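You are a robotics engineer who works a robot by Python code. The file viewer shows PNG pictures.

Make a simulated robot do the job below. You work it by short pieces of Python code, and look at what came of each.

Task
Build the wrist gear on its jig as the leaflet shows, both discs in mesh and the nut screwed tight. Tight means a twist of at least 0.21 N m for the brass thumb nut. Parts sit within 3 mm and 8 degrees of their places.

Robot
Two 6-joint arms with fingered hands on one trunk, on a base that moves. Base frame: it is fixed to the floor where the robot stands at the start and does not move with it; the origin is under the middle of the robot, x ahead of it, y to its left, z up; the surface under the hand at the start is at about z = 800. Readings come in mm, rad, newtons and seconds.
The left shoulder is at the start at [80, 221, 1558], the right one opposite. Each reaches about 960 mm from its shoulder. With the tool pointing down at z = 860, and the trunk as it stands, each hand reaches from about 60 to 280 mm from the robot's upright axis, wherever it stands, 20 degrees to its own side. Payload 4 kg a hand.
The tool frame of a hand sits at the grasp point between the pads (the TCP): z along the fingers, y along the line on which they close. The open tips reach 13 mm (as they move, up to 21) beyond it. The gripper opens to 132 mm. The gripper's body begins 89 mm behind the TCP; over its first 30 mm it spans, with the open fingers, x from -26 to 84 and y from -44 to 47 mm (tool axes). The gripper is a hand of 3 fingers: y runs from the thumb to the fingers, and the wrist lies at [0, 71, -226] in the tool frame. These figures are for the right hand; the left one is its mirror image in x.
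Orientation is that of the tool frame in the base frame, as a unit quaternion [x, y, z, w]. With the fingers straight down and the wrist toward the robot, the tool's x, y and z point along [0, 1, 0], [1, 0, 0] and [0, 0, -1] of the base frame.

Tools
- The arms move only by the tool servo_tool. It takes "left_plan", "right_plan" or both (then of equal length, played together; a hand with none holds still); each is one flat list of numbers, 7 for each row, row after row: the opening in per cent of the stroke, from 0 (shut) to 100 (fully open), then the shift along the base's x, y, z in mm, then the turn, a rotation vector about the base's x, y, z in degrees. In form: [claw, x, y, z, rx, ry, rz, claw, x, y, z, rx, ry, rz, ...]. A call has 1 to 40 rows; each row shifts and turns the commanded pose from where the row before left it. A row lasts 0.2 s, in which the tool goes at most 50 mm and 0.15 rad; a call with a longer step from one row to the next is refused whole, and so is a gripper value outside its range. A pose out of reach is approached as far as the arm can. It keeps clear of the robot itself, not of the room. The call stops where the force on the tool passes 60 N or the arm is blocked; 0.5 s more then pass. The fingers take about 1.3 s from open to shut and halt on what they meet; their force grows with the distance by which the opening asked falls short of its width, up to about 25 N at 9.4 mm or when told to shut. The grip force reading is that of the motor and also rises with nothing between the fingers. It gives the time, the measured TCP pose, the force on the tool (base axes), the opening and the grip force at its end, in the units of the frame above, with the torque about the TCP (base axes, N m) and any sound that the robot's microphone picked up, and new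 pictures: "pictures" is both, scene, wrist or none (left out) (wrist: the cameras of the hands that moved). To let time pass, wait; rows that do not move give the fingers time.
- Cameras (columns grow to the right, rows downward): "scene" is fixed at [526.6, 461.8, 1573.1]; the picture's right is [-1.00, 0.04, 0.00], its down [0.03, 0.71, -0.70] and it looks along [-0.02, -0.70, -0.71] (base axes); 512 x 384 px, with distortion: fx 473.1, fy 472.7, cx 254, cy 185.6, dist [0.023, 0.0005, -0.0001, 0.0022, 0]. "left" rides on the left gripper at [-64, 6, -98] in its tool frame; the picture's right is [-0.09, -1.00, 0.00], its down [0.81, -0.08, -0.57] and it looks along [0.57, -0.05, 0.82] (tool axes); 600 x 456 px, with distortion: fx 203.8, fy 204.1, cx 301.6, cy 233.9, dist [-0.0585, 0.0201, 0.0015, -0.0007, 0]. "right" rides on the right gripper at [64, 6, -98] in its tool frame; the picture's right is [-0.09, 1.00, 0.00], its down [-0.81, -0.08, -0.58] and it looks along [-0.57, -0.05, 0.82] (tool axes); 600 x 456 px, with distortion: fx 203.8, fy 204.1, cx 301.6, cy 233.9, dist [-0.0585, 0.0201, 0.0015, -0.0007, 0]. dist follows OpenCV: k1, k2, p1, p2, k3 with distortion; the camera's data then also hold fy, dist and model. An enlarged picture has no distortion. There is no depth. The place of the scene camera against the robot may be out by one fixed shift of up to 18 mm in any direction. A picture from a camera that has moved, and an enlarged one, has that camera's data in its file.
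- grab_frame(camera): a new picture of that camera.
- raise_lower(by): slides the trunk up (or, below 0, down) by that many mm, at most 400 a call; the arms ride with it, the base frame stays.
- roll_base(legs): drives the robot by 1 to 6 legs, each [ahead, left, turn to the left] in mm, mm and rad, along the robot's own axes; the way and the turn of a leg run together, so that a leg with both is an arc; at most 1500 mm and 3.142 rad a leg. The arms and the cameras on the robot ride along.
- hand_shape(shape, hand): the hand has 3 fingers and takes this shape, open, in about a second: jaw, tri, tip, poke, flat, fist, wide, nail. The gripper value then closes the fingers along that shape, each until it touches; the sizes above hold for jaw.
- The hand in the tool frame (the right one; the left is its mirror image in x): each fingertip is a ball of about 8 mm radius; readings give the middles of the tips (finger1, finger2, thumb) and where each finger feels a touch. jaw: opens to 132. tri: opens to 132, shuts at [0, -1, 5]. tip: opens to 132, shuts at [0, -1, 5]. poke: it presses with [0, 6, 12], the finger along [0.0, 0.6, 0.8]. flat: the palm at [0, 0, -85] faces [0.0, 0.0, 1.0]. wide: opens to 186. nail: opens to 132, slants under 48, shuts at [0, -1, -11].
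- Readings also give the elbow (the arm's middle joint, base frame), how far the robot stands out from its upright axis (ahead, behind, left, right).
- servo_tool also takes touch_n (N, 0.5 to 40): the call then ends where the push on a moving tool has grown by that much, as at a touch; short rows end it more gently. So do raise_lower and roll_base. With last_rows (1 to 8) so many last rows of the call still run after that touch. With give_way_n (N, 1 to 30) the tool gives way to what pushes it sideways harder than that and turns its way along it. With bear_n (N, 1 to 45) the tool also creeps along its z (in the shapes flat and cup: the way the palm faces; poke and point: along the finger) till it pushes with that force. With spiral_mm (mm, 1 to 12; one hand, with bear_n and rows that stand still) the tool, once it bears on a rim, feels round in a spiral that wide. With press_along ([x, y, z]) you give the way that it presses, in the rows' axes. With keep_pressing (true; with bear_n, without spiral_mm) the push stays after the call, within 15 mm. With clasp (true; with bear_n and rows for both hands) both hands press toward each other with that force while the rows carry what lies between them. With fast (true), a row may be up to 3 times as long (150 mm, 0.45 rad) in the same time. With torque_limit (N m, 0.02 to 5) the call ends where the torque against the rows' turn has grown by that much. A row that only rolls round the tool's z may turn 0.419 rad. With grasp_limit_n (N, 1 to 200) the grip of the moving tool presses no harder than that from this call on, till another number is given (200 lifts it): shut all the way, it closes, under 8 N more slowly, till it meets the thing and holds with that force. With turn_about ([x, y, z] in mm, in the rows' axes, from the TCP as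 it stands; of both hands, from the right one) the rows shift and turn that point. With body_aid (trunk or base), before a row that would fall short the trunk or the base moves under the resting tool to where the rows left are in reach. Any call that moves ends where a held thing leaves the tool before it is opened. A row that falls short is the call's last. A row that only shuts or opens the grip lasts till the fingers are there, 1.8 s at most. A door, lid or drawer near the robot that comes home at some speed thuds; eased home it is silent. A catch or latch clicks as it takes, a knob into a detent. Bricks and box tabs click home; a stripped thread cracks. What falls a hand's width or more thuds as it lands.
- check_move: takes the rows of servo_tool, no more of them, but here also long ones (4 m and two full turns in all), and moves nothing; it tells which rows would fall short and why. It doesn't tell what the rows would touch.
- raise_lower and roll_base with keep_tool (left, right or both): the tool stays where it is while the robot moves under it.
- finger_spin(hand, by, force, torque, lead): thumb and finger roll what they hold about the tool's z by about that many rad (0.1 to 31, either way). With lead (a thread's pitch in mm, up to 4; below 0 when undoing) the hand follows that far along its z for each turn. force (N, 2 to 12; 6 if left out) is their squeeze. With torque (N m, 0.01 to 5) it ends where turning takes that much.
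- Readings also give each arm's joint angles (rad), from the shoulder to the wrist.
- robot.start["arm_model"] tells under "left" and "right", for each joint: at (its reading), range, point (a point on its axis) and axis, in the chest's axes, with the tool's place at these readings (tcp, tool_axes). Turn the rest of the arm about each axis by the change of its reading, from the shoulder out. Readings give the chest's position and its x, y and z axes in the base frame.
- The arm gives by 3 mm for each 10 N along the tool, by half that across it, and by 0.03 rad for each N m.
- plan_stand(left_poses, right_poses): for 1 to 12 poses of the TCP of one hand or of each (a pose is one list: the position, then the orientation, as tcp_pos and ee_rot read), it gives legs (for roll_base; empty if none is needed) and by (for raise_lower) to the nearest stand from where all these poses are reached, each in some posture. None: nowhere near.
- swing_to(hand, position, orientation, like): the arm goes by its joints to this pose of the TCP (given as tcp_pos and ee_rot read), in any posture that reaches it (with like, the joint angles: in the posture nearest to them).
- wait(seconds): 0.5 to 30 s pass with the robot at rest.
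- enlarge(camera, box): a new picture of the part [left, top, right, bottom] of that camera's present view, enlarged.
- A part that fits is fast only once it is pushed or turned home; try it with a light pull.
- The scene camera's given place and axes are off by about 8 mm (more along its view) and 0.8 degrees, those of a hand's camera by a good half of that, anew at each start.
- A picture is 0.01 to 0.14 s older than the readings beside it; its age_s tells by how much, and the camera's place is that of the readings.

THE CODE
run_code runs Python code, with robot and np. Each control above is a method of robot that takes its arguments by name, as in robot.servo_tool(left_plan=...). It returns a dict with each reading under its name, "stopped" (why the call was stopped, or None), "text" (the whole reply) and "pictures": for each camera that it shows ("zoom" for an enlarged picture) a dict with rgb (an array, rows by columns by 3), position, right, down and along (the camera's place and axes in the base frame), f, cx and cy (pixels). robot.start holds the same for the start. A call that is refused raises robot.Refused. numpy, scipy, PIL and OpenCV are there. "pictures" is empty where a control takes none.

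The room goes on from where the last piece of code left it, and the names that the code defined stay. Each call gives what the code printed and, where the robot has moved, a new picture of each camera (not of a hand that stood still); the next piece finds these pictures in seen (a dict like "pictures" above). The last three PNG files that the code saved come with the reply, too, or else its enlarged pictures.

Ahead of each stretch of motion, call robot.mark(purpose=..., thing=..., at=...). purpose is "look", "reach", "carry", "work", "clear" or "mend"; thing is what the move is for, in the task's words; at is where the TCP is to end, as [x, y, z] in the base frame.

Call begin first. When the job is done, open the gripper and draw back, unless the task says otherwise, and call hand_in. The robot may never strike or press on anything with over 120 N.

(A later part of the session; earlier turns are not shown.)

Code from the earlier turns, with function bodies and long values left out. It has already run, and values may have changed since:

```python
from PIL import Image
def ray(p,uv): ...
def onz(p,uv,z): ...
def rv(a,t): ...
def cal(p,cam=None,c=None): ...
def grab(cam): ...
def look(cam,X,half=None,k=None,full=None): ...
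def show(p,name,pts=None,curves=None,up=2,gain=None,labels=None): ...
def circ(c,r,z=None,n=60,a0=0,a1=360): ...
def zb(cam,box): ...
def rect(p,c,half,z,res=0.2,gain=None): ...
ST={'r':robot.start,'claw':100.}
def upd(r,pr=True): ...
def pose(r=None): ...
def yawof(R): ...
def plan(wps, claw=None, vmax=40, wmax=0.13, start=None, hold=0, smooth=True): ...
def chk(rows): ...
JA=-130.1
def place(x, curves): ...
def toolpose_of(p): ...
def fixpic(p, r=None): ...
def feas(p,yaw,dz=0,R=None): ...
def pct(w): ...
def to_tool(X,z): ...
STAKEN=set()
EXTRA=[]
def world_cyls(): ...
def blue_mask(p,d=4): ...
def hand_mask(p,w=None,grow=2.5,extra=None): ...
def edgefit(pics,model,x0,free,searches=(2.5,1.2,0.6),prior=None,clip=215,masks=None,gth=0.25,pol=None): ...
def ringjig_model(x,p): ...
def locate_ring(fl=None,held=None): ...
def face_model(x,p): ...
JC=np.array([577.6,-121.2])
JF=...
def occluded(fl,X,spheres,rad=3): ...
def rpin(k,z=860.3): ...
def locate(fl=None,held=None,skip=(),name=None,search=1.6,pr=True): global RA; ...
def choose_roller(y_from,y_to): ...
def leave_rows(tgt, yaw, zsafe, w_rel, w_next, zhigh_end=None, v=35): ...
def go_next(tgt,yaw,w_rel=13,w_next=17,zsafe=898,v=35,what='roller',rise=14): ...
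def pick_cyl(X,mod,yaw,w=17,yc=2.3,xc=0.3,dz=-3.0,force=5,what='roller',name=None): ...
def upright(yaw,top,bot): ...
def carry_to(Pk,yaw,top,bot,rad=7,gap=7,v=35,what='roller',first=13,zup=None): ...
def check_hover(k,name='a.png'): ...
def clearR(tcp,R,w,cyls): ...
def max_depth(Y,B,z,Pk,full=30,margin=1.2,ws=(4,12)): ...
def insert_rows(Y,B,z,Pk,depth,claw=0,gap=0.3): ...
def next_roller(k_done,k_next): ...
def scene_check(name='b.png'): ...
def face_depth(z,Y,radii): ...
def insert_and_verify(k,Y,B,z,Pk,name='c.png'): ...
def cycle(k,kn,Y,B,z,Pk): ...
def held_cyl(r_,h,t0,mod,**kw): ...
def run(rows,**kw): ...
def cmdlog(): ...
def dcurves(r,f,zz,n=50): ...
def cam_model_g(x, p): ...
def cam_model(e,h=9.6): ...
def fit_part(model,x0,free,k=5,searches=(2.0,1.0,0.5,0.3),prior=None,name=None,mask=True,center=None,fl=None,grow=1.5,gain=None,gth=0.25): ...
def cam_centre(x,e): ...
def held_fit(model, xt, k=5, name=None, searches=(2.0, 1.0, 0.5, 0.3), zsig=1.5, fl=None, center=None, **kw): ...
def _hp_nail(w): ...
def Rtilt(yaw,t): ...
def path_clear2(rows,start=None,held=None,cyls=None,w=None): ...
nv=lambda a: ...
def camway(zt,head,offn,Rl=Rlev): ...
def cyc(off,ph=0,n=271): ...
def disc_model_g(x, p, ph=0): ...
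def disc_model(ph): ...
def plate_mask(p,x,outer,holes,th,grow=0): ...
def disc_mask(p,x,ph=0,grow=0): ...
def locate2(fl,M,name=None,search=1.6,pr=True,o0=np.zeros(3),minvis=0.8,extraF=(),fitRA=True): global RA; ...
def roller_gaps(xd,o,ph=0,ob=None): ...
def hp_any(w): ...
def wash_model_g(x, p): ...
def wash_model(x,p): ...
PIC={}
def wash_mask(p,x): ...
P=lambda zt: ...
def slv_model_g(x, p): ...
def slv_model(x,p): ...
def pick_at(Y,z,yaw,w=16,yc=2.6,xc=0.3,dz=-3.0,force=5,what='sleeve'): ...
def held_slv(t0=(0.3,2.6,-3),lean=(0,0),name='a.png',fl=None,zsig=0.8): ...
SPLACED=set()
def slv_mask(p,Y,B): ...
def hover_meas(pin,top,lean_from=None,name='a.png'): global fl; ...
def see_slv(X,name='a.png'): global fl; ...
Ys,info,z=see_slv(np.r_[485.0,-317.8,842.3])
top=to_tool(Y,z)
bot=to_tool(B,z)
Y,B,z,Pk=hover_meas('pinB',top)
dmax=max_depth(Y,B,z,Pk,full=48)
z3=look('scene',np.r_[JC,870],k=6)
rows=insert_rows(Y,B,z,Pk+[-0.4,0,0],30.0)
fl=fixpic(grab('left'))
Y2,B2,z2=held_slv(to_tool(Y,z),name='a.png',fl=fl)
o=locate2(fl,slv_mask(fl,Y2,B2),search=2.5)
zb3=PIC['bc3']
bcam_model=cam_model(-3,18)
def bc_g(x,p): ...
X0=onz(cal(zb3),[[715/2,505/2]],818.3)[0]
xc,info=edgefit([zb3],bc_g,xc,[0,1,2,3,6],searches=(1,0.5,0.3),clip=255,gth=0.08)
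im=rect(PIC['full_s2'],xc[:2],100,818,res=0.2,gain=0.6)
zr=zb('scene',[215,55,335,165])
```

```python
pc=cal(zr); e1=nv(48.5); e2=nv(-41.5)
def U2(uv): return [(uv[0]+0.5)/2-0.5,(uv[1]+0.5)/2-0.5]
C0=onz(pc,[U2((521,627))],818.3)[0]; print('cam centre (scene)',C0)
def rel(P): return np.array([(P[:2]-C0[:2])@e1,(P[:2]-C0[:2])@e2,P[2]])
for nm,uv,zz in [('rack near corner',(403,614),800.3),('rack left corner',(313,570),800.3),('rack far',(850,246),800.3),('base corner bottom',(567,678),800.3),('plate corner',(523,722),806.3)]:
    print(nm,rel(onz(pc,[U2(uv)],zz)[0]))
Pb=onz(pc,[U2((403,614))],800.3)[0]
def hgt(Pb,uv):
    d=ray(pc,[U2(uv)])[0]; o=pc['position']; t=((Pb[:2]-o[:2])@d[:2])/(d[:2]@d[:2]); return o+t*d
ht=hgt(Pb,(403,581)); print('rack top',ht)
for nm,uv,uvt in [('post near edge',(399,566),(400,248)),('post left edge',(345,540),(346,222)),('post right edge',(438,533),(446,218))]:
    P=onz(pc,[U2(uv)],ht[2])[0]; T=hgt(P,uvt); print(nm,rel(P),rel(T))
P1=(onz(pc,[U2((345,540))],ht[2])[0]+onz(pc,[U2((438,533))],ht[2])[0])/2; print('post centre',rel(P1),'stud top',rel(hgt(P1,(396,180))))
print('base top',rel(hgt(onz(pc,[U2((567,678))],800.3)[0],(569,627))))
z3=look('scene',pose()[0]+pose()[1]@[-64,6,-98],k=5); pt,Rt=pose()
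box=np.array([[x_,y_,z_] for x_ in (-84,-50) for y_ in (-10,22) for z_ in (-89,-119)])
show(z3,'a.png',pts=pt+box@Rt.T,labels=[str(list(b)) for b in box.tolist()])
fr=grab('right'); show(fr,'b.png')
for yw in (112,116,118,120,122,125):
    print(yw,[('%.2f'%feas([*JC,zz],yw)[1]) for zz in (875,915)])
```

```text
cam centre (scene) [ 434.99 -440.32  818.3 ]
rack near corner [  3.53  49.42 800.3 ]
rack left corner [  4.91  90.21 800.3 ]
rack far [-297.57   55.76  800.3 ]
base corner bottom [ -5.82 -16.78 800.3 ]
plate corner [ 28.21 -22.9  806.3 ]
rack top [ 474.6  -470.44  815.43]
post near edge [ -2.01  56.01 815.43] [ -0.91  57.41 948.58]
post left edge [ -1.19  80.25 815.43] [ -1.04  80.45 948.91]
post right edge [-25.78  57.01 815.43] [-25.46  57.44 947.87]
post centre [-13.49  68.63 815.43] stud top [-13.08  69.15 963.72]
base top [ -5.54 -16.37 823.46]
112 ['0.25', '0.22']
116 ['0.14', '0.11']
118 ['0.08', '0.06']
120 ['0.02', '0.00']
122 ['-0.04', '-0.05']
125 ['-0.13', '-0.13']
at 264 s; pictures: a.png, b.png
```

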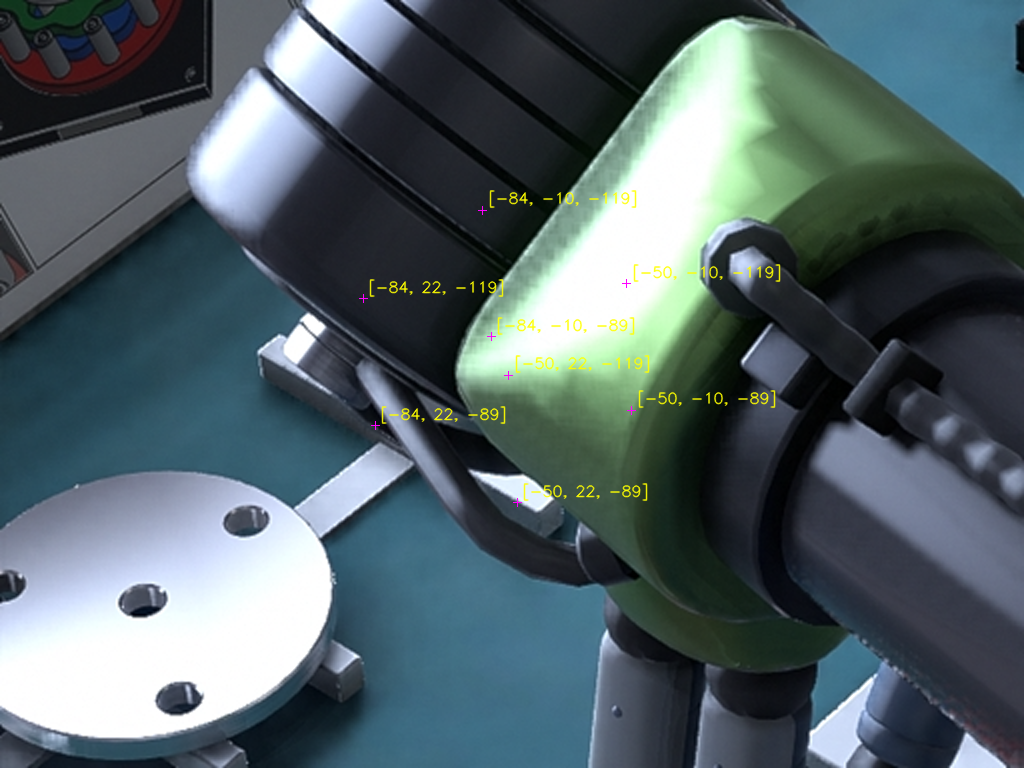

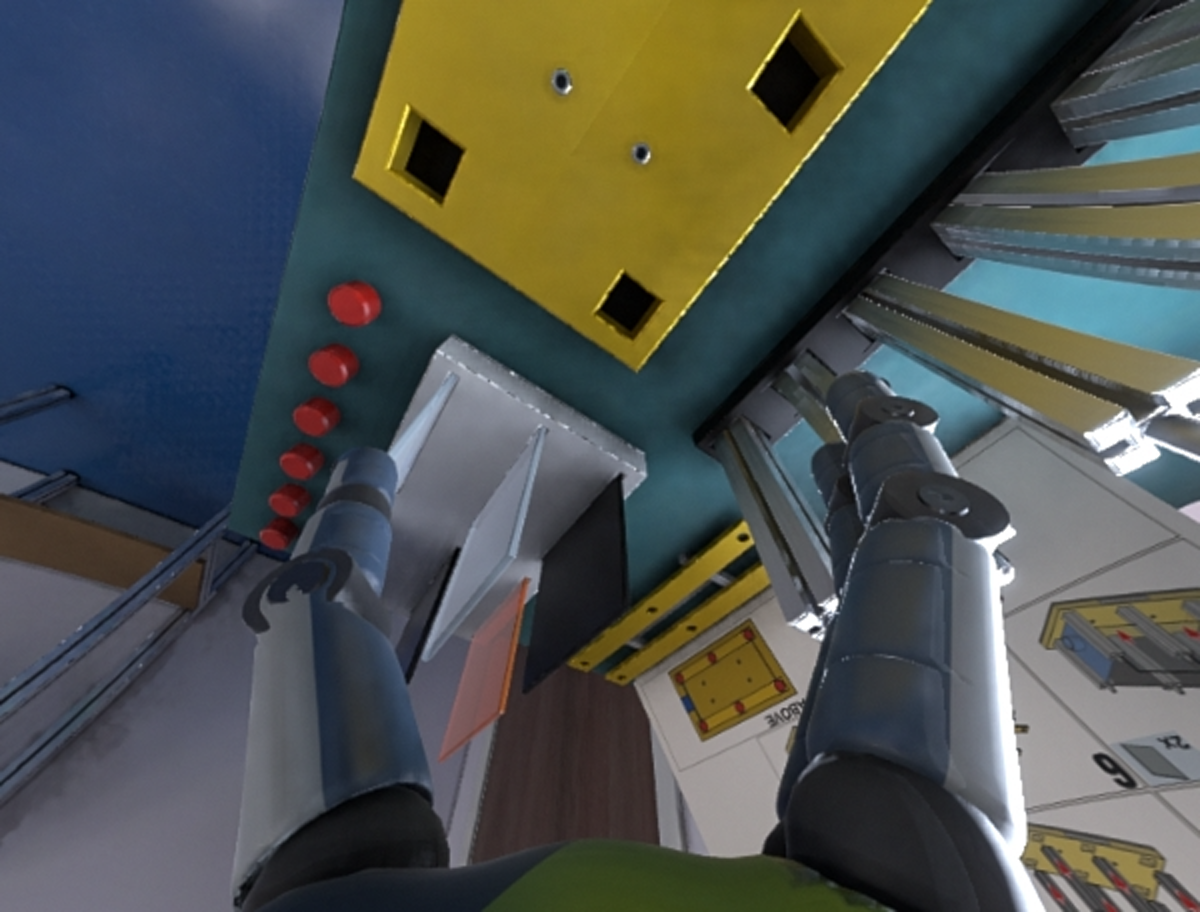

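```python
CB=np.array([435.3,-440.3,818.5])
def cam_clear(tcp,R):
    g=np.array([[x_,y_,z_] for x_ in np.linspace(-84,-50,6) for y_ in (-8,20) for z_ in (-89,-105,-125)]+[[x_,y_,z_] for x_ in (-60,-45,-30) for y_ in (-4,16) for z_ in (-130,-150)])
    P=g@R.T+tcp; rw=(P[:,:2]-CB[:2])@e1; nm=(P[:,:2]-CB[:2])@e2
    d=np.sqrt(np.maximum(rw+1,0)**2+np.maximum(np.maximum(57-nm,nm-81),0)**2+np.maximum(P[:,2]-964,0)**2); return d.min()
for t in (5,7,9):
    for yw in (50,53,56,59):
        R1=Rtilt(yw,t); tg=CB-R1@[0,-0.4,-6.7]; R2=Rtilt(yw+66.5,t); R3=Rtilt(yw+63,t)
        print(t,yw,'clear %.1f'%cam_clear(tg,R1),'pick %.2f'%feas(tg,0,0,R1)[1],'place',['%.2f'%feas([*JC,zz],0,0,RR)[1] for RR in (R2,R3) for zz in (872,908)])
```

```text
5 50 clear 2.1 pick 0.74 place ['0.19', '0.15', '0.31', '0.27']
5 53 clear 5.1 pick 0.77 place ['0.08', '0.06', '0.20', '0.17']
5 56 clear 8.0 pick 0.79 place ['-0.04', '-0.05', '0.09', '0.07']
5 59 clear 11.0 pick 0.81 place ['-0.13', '-0.13', '-0.02', '-0.03']
7 50 clear 5.0 pick 0.75 place ['0.22', '0.18', '0.35', '0.30']
7 53 clear 8.0 pick 0.78 place ['0.10', '0.07', '0.24', '0.20']
7 56 clear 10.9 pick 0.80 place ['-0.03', '-0.04', '0.12', '0.09']
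7 59 clear 13.9 pick 0.82 place ['-0.13', '-0.13', '-0.00', '-0.02']
9 50 clear 7.9 pick 0.76 place ['0.25', '0.21', '0.40', '0.34']
9 53 clear 10.8 pick 0.79 place ['0.12', '0.09', '0.28', '0.23']
9 56 clear 13.8 pick 0.81 place ['-0.01', '-0.03', '0.15', '0.11']
9 59 clear 16.8 pick 0.84 place ['-0.13', '-0.13', '0.01', '-0.01']
at 264 s; pictures: none, as the robot has not moved
```

```python
EXTRA.append([*JF['pinB'][:2],866.5,6.5]); SPLACED.add('pinB')
p,R=pose()
robot.mark(purpose='clear',thing='sleeve',at=[float(p[0]-4),float(p[1]-12),910.0])
r=run([[pct(10),0,0,0,0,0,0]])
rows=plan([(p+[0,0,17],R,None,12),(np.r_[p[:2]+[-4,-12],910],Rtilt(52,1),None,20)]); print(path_clear2(rows))
r=run(rows)
r=upd(robot.hand_shape(shape='nail',hand='left')); ST['claw']=100.
p,R=pose(); R1=Rtilt(54,7.5); hov=CB+np.r_[7*e1,26]-R1@[0,-0.4,-6.7]
d=np.r_[hov[:2]-p[:2],0]; L=np.linalg.norm(d); u=d/L
rows=plan([(np.r_[(p+u*90)[:2],908],Rtilt(53,4),pct(90),36),(np.r_[(hov-u*45)[:2],862],R1,pct(33),40),(np.r_[(hov-u*12)[:2],845],R1,pct(33),20),(hov,R1,pct(33),10)],hold=2)
print(len(rows),path_clear2(rows),hov,cam_clear(hov,R1)); cr=chk(rows); assert 'every row is in reach' in cr['text']
robot.mark(purpose='reach',thing='black cam',at=[float(v) for v in CB-R1@[0,-0.4,-6.7]])
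r=run(rows)
z3=look('scene',np.r_[JC,850],k=6); show(z3,'c.png',curves=[circ(np.r_[JF[k][:2]+[-0.35,0.5],866.3],6.2) for k in SPLACED])
fl=fixpic(grab('left'))
xc2,info,z=fit_part(bcam_model,[432.4,-439.6,818.5,164,0,0],[0,1,2,3],k=5,fl=fl,name='a.png',gth=0.08,gain=0.5,searches=(2.5,1.2,0.6,0.3),prior=lambda x:[(x[2]-818.5)/1]); print(xc2,info,cam_centre(xc2,-3))
im=rect(fl,CB[:2],110,815.4,res=0.25,gain=0.6); Image.fromarray(im).save('b.png')
```

```text
t 264.9 stop None p [ 554.9 -147.7  880.2] yaw 51.8 tilt [1.54 2.01] F [-0.2, -1.1, 0.7] T [0.02, -0.05, -0.04] open 11.7 g 0.1
    {'left_mean force': [-0.27, -0.49, 0.2], 'left_touch': [[-4.9, 34.3, -7.8], None, None], 'right_mean force': [0.13, 0.2, 0.02], "left joints allow a turn about the tool's z of": [0.873, -1.047]}
[ 2.  4.  8. 14.]
t 266.4 stop None p [ 551.8 -160.6  909.1] yaw 51.7 tilt [-0.7  -0.61] F [-0.7, 0.6, -0.1] T [-0.02, 0.01, 0.0] open 11.5 g 0.0
    {"left joints allow a turn about the tool's z of": [0.698, -1.047]}
t 267.3 stop None p [ 551.9 -160.7  909.1] yaw 51.7 tilt [-0.81 -0.93] F [-0.1, 0.5, 0.7] T [-0.01, 0.02, 0.0] open 129.9 g 0.1
13 [  2.   2.  18.  40.  70. 105. 134. 164. 183. 197. 204. 207. 207.] [ 439.66 -435.44  837.81] 16.654356526603852
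every row is in reach
left fingertips at the last pose, as now bent (base frame): [[490.0, -384.0, 822.0], [470.0, -370.0, 822.0], [396.0, -493.0, 843.0]]
t 270.3 stop None p [ 439.2 -433.7  837.7] yaw 53.9 tilt [-4.37 -6.03] F [1.0, -0.2, -0.2] T [-0.02, -0.01, -0.01] open 34.4 g 0.1
    {'left_mean force': [0.12, 0.03, -0.5], 'right_mean force': [0.13, -0.27, 0.1], "left joints allow a turn about the tool's z of": [1.222, -0.524]}
[ 434.45 -438.22  819.44  162.08    0.      0.  ] (175, 175, 0.059) [ 437.31 -439.15  819.44]
at 270 s; pictures: scene, left, c.png, a.png, b.png
```

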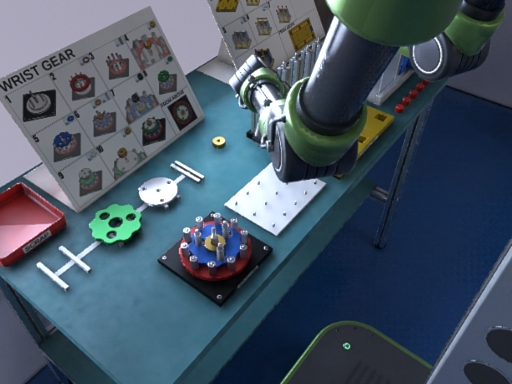

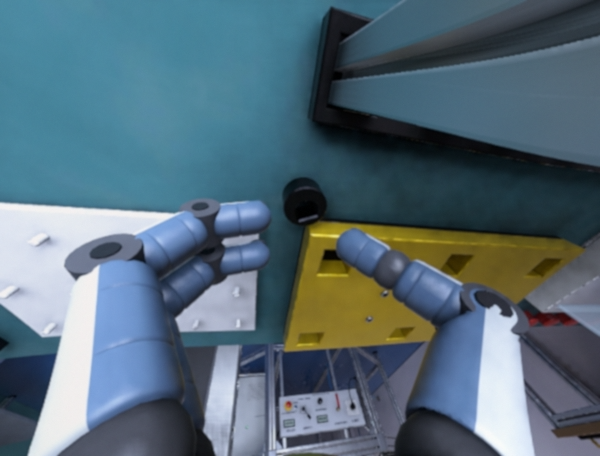

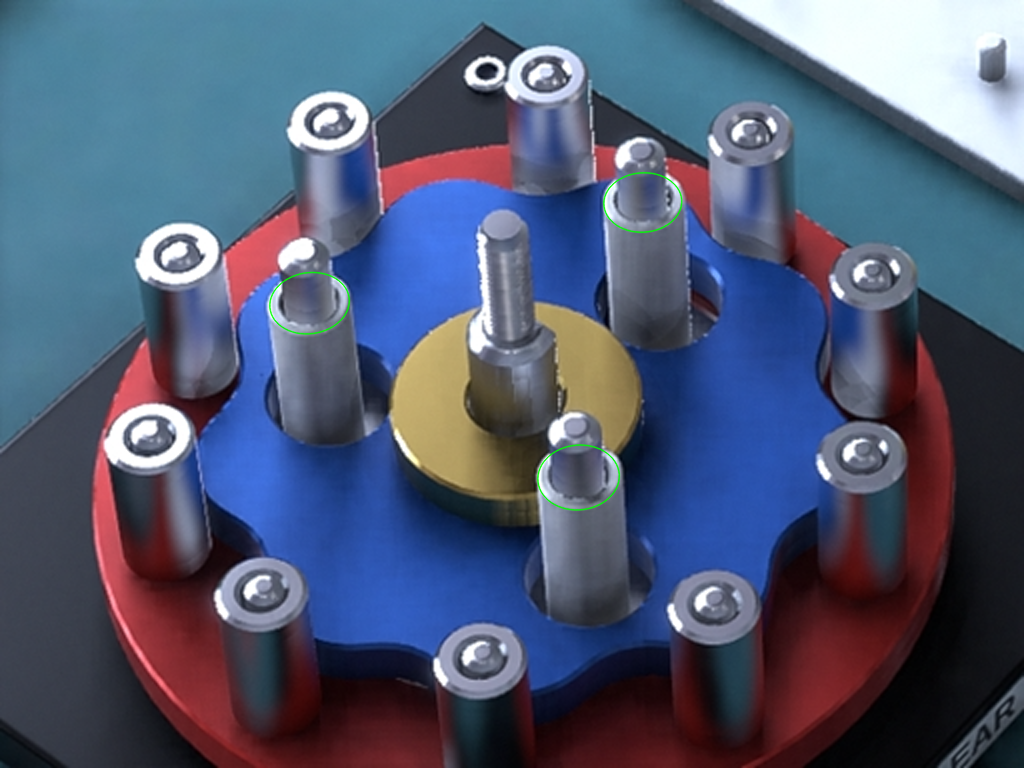

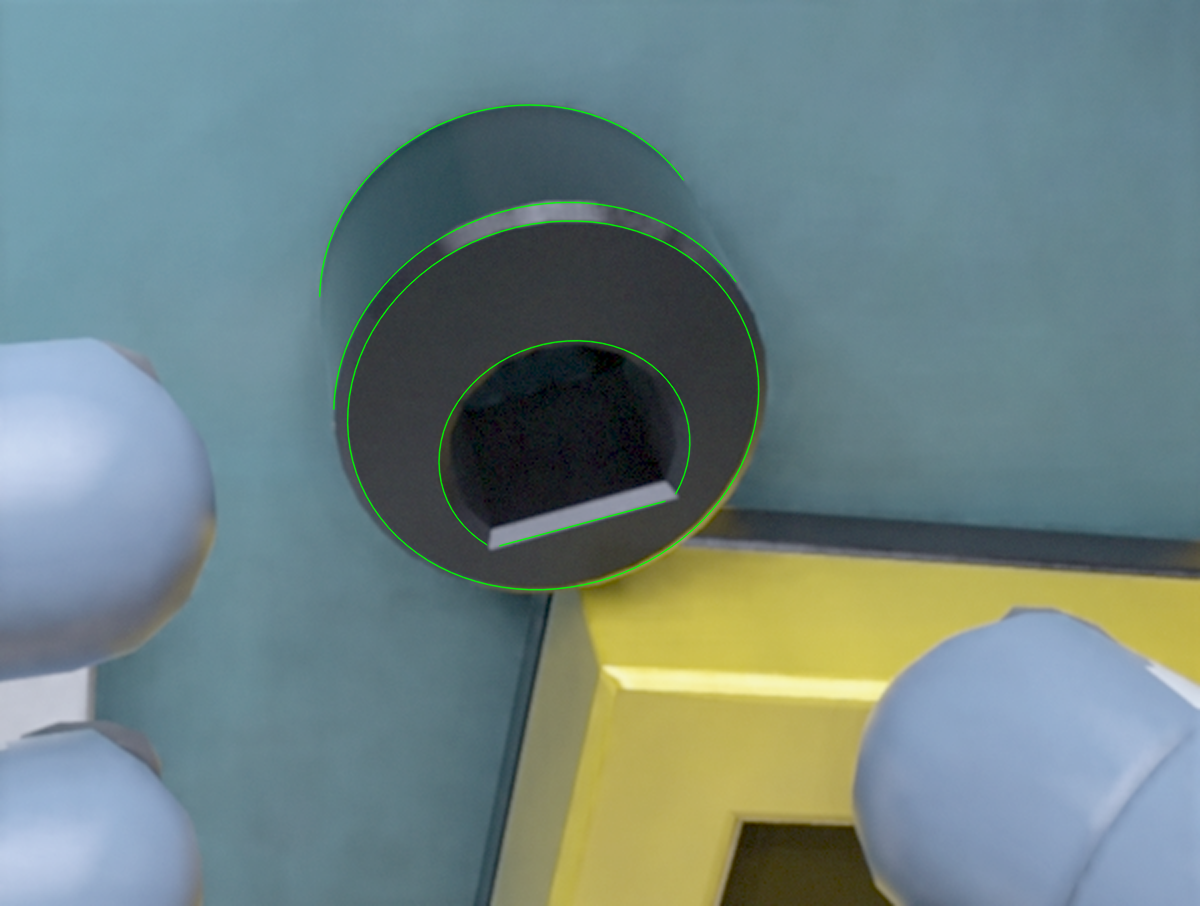

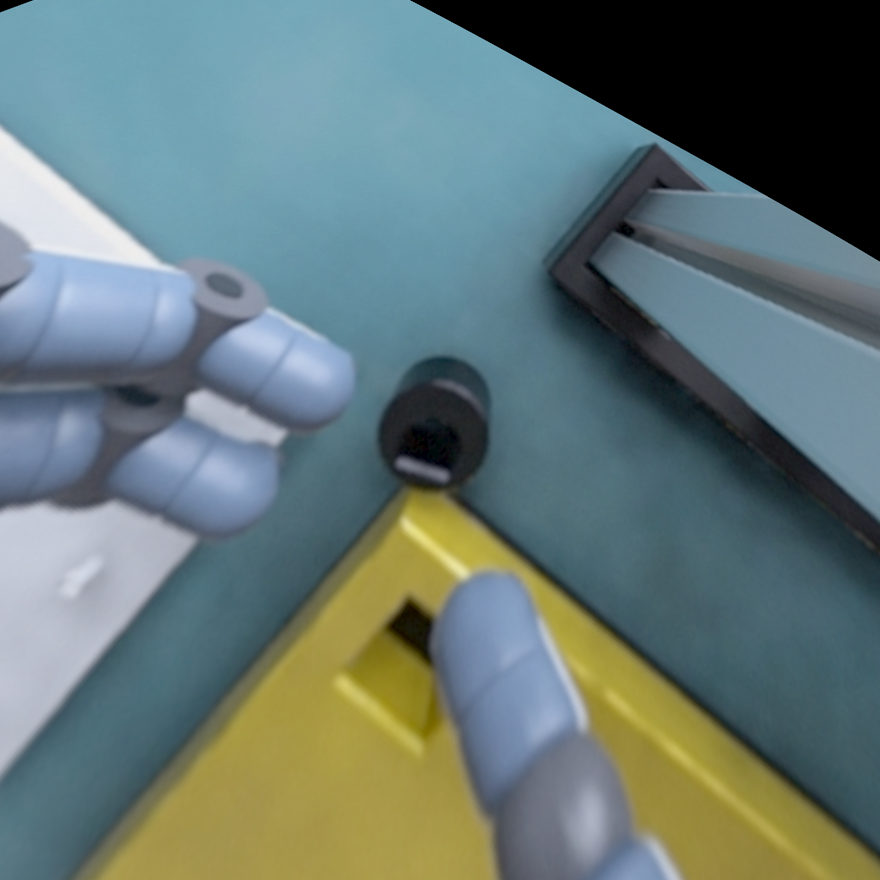

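```python
pt,Rt=toolpose_of(z); R1=Rtilt(53.5,7.5); Cc_=cam_centre(xc2,-3); Cc_[2]=819.2
CB=Cc_.copy(); tg=Cc_-R1@[0,-0.6,-7.1]; print(tg,cam_clear(tg,R1))
rows=plan([(np.r_[tg[:2],824],R1,pct(31),6),(tg,R1,pct(29),5)],start=(pt,Rt),smooth=False,hold=2)
r=run(rows,touch_n=3)
fl=fixpic(grab('left'))
xc3,info,z=fit_part(bcam_model,xc2,[0,1,2,3],k=5,fl=fl,name='a.png',gth=0.08,gain=0.5,searches=(2.0,1.0,0.6,0.3),prior=lambda x:[(x[2]-819.2)/1]); print(xc3,info,to_tool(cam_centre(xc3,-3),z))
```

```text
[ 437.11 -439.41  812.08] 9.31805624701755
t 272.1 stop None p [ 436.8 -439.6  811.9] yaw 53.9 tilt [-4.37 -6.03] F [-0.6, -0.5, -0.2] T [-0.03, 0.0, 0.01] open 28.8 g 0.2
    {'left_mean force': [-0.41, -0.01, -0.63], 'right_mean force': [-0.22, -0.34, -0.42], "left joints allow a turn about the tool's z of": [0.873, -0.698]}
[ 434.22 -439.82  819.02  162.63    0.      0.  ] (220, 220, 0.066) [-0.45 -1.85 -7.09]
at 272 s; pictures: scene, left, a.png
```

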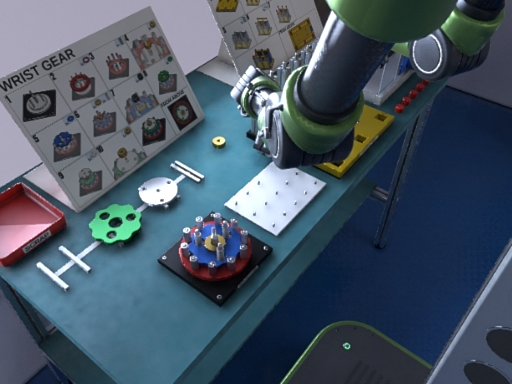

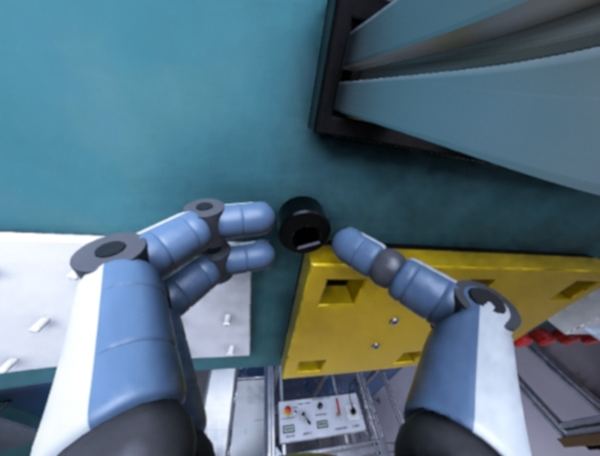

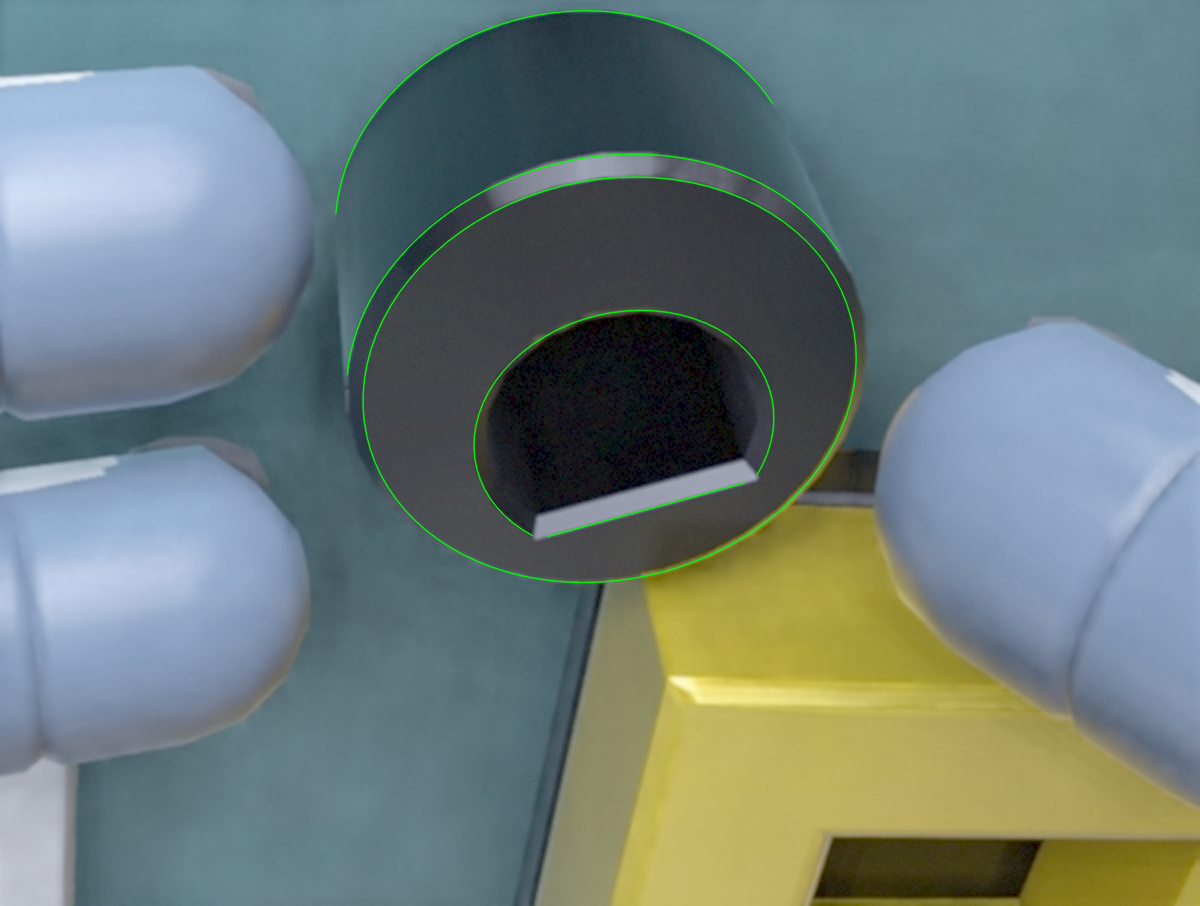

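```python
r=run([[pct(3),0,0,0,0,0,0]],grasp_limit_n=7); print(r['left_fingertips'])
fl=fixpic(grab('left'))
xc3,info,z=fit_part(bcam_model,xc3,range(6),k=5,fl=fl,name='a.png',gth=0.08,gain=0.5,searches=(2.0,1.0,0.6,0.3),prior=lambda x:[(x[2]-819.0)/1,x[4]/5,x[5]/5]); print(xc3,info,to_tool(cam_centre(xc3,-3),z))
```

```text
t 273.4 stop None p [ 436.8 -439.8  812.1] yaw 53.9 tilt [-4.37 -6.03] F [-0.3, -0.6, 1.3] T [-0.01, -0.01, 0.0] open 17.0 g 6.5
    {'left_mean force': [0.34, -0.11, 1.18], 'left_touch': [[-7.5, 11.1, -3.2], [6.8, 11.0, -3.1], [-0.3, -15.4, -3.3]], 'right_mean force': [-0.03, -0.08, 0.17], "left joints allow a turn about the tool's z of": [0.873, -0.698]}
[[-12.2, 15.9, -11.1], [12.1, 16.0, -10.3], [1.1, -16.8, -12.0]]
[ 433.61 -440.38  819.31  162.4     0.03    0.29] (139, 140, 0.058) [-0.2  -2.49 -7.11]
at 273 s; pictures: scene, left, a.png
```

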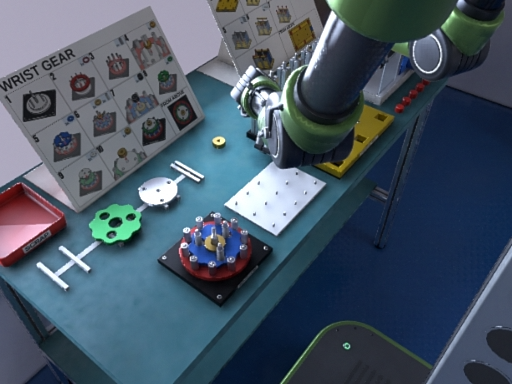

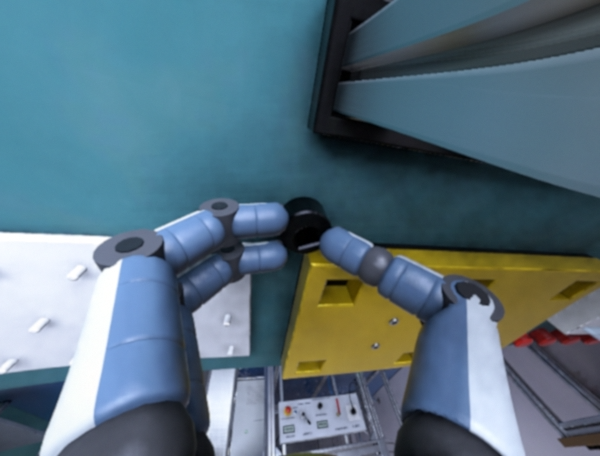

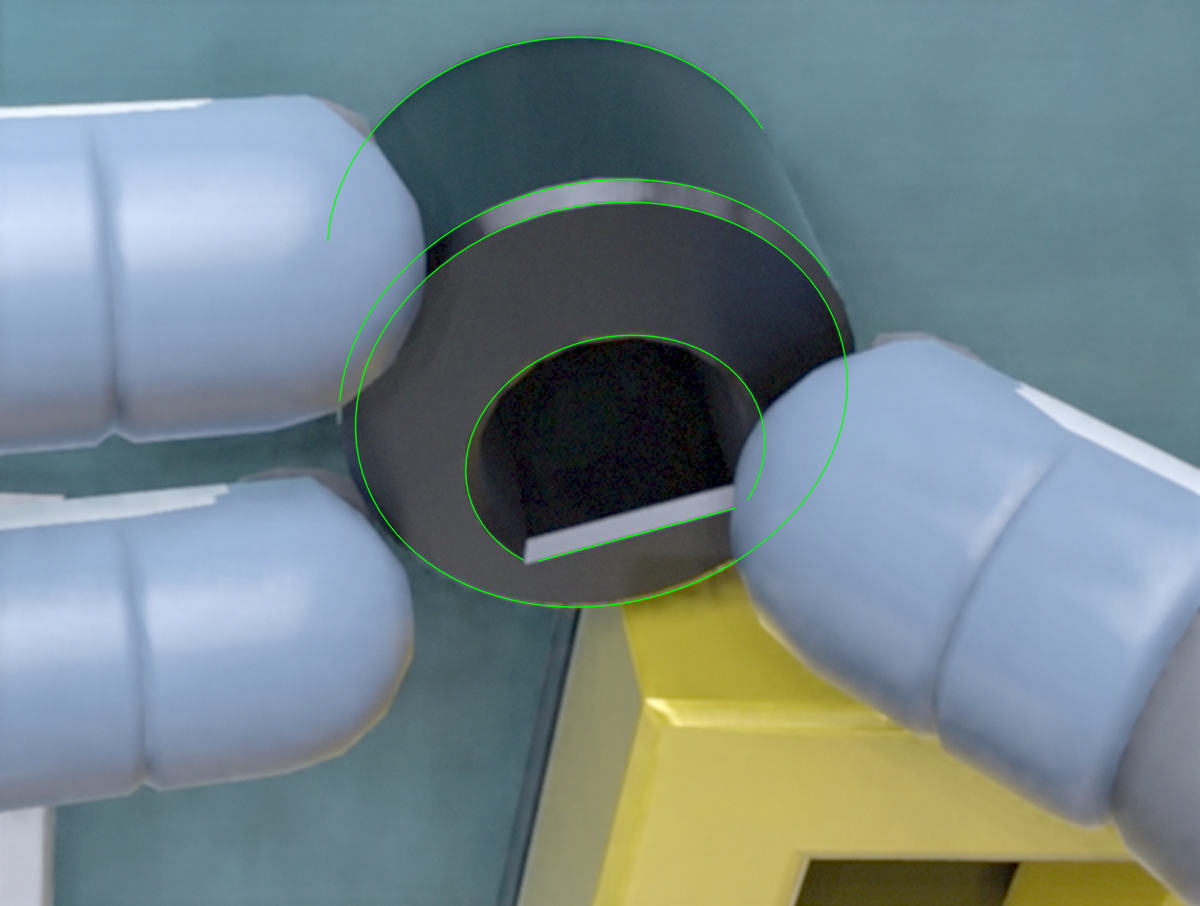

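```python
pt,Rt=toolpose_of(z); bt=np.r_[to_tool(xc3[:3],z),xc3[3]-yawof(Rt)]; print(bt)
Rz=lambda a: rv([0,0,1],np.radians(a))
R1=Rz(118.5-yawof(Rt))@Rt; tg=np.r_[JC+[0.6,0.2]+1.3*nv(-133),914.5]-R1@bt[:3]
d=np.r_[tg[:2]-pt[:2],0]; L=np.linalg.norm(d); u=d/L
rows=plan([(pt+np.r_[3*e1,16],None,None,8),(pt+np.r_[14*e1,36],Rz(3)@Rt,None,18),(np.r_[(pt+u*85)[:2],888],Rz(18)@Rt,None,34),(np.r_[(pt+u*190)[:2],910],Rz(40)@Rt,None,36),(np.r_[(tg-u*14)[:2],910],Rz(-1.5)@R1,None,34),(tg,R1,None,12)],start=(pt,Rt),hold=2)
print(len(rows),path_clear2(rows,start=(pt,Rt),held=(0,-2,11,14)),tg); cr=chk(rows)
assert 'every row is in reach' in cr['text']
robot.mark(purpose='carry',thing='black cam',at=[float(tg[0]),float(tg[1]),871.0])
r=run(rows); print(r['left_fingertips'],r['left_joint angles'])
fl=fixpic(grab('left'))
xc3,bt,z=held_fit(bcam_model,bt,name='a.png',fl=fl,gth=0.08,gain=0.5)
def bc_mask(p,x): return plate_mask(p,x,circ([-3,0,0],14,0),[],18)
o=locate2(fl,bc_mask(fl,xc3),name='b.png',search=2.5)
Bc=place(xc3,[np.array([[0,0,-18.]])])[0][0]
print('top rel',xc3[:2]-JC-o[:2],'bottom rel',Bc[:2]-JC-o[:2],'head',xc3[3]-360-JA)
```

```text
[  2.65  -3.43  -6.98 108.42]
18 [213. 212. 209. 203. 179. 158. 136. 113.  92.  73.  56.  40.  22.   9.   7.   6.   6.   6.] [ 578.44 -118.49  907.13]
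every row is in reach
left fingertips at the last pose, as now bent (base frame): [[581.0, -97.0, 916.0], [560.0, -108.0, 916.0], [586.0, -131.0, 921.0]]
t 277.2 stop None p [ 578.3 -116.   907.6] yaw 118.2 tilt [ 3.72 -6.37] F [0.2, 0.4, -0.9] T [0.01, 0.0, -0.01] open 15.9 g 6.6
    {'left_mean force': [-0.02, 0.42, -0.64], 'left_touch': [[-7.9, 11.7, -3.6], [7.1, 11.5, -2.8], [-0.3, -14.2, -2.3]], 'right_mean force': [-0.15, -0.07, 0.37], "left joints allow a turn about the tool's z of": [1.92, 0.0]}
[[-11.7, 17.3, -10.8], [11.6, 16.4, -10.4], [-0.4, -15.5, -12.0]] [-0.154, -0.506, 0.0, 2.077, 0.223, -0.766, 2.833]
held [ 577.58 -118.59  914.41  226.73    0.02   -1.31] (128, 128, 0.061) tool [  2.59  -2.84  -6.29 108.52]
locate off [ 0.81  1.19 -0.9 ] RA 50.28 ['pinA', 's_top', 's_left', 's_bot', 'r0', 'r1', 'r7', 'r8', 'r9'] res [0.2 0.8 0.3 0.5 0.  0.2 0.1 0.3 0.5]
top rel [-0.83  1.42] bottom rel [-0.42  1.43] head -3.167004423200183
at 277 s; pictures: scene, left, a.png, b.png
```

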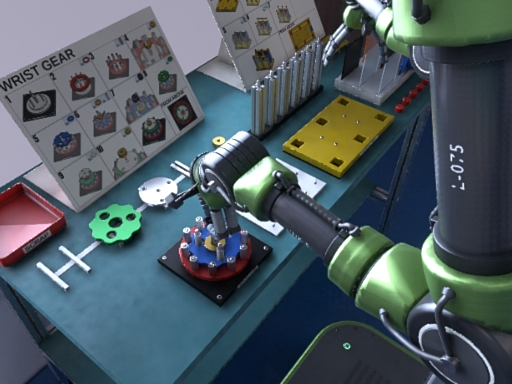

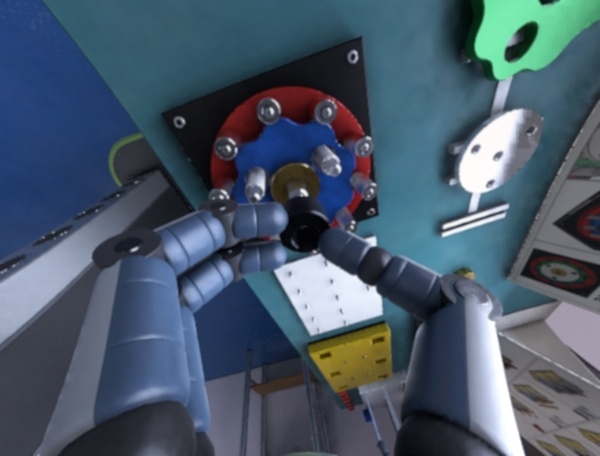

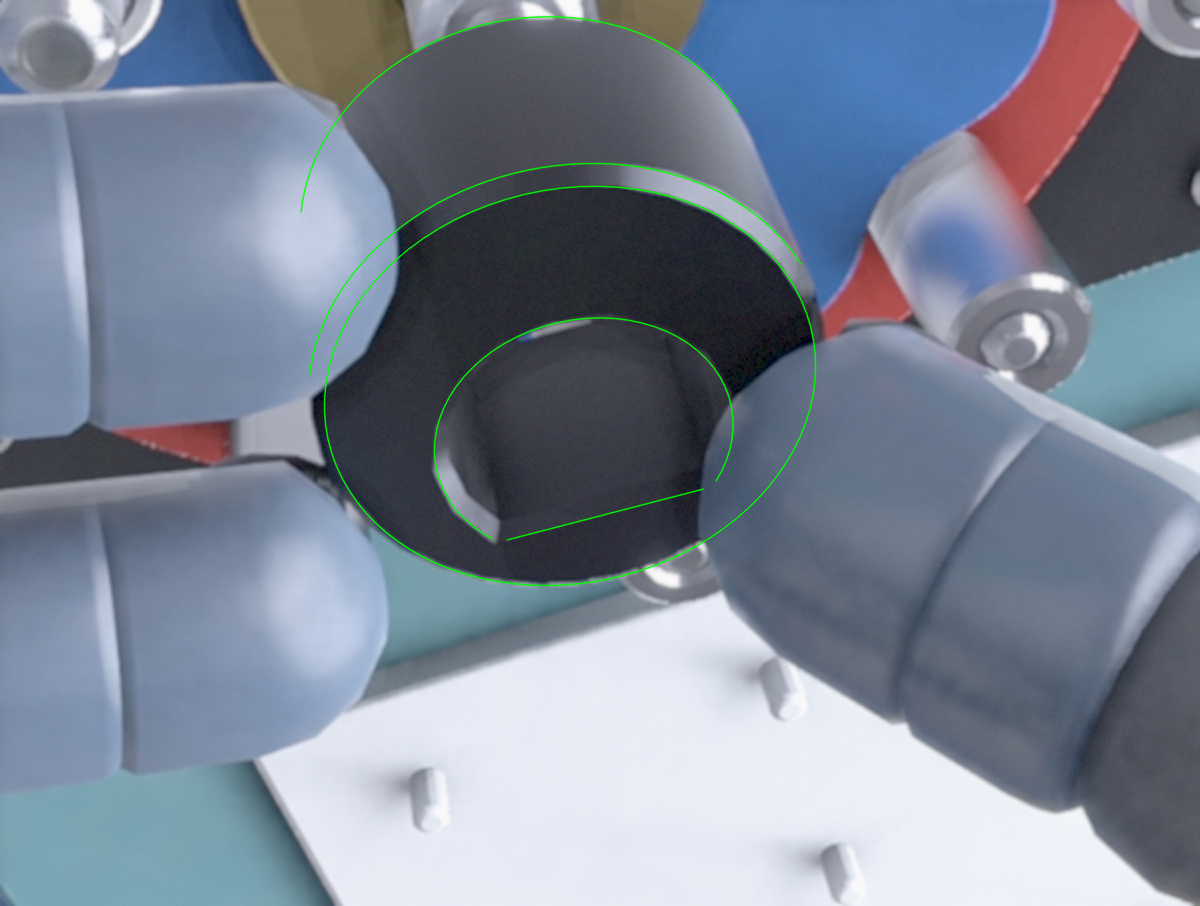

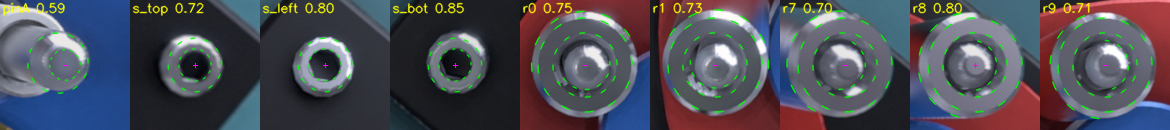

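```python
pt,Rt=toolpose_of(fl); e=(JC+o[:2]+1.2*nv(JA))-Bc[:2]
R1=Rz(2.4)@rv([0,1,0],np.radians(0.8))@Rt; offB=(Bc-pt)@Rt
P=lambda zb_: np.r_[Bc[:2]+0.65*e,zb_]-R1@offB
rows=plan([(P(893),R1,None,2),(P(871.5),R1,None,5)],start=(pt,Rt),hold=2,smooth=False); print(rows[:3]); chk(rows)
r=run(rows,touch_n=3); print(r['left_joint angles'])
fl=fixpic(grab('left'))
xc3,bt,z=held_fit(bcam_model,bt,name='a.png',fl=fl,gth=0.08,gain=0.5)
o=locate2(fl,bc_mask(fl,xc3),search=2.5)
Bc=place(xc3,[np.array([[0,0,-18.]])])[0][0]
print('top rel',xc3[:3]-np.r_[JC,0]-o,'bottom rel',Bc[:2]-JC-o[:2],'head',xc3[3]-360-JA)
z3=look('scene',np.r_[JC,865],k=6); show(z3,'c.png',gain=0.7)
```

```text
[[ 2.27 -0.09 -0.7  -1.62 -0.01  0.38  1.13]
 [ 2.27 -0.09 -0.7  -1.62 -0.01  0.38  1.13]
 [ 2.27 -0.01 -0.08 -4.07 -0.    0.05  0.14]]
every row is in reach
left fingertips at the last pose, as now bent (base frame): [[579.0, -98.0, 891.0], [559.0, -111.0, 890.0], [586.0, -132.0, 896.0]]
t 279.2 stop None p [ 576.7 -118.9  882.9] yaw 120.7 tilt [ 3.09 -6.5 ] F [0.8, -0.6, -0.7] T [0.04, 0.02, -0.01] open 15.9 g 7.2
    {'left_mean force': [0.21, 0.19, -0.92], 'left_touch': [[-6.9, 12.3, -3.4], [6.9, 11.2, -2.5], [0.2, -14.3, -2.4]], 'right_mean force': [0.03, 0.04, 0.49], "left joints allow a turn about the tool's z of": [2.094, 0.0]}
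[-0.176, -0.49, 0.0, 1.995, 0.183, -0.693, 2.906]
held [ 576.59 -121.73  890.12  228.67   -0.18   -0.45] (143, 143, 0.07) tool [  2.68  -2.81  -6.13 107.94]
locate off [0.93 0.77 0.06] RA 50.14 ['pinB', 'pinA', 's_top', 's_left', 's_bot', 'r0', 'r1', 'r5', 'r7', 'r8', 'r9'] res [0.2 0.2 0.2 0.3 0.1 0.2 0.3 0.1 0.2 0.3 0.6]
top rel [ -1.94  -1.3  890.06] bottom rel [-1.8  -1.35] head -1.2340253794478144
at 279 s; pictures: scene, left, a.png, c.png
```

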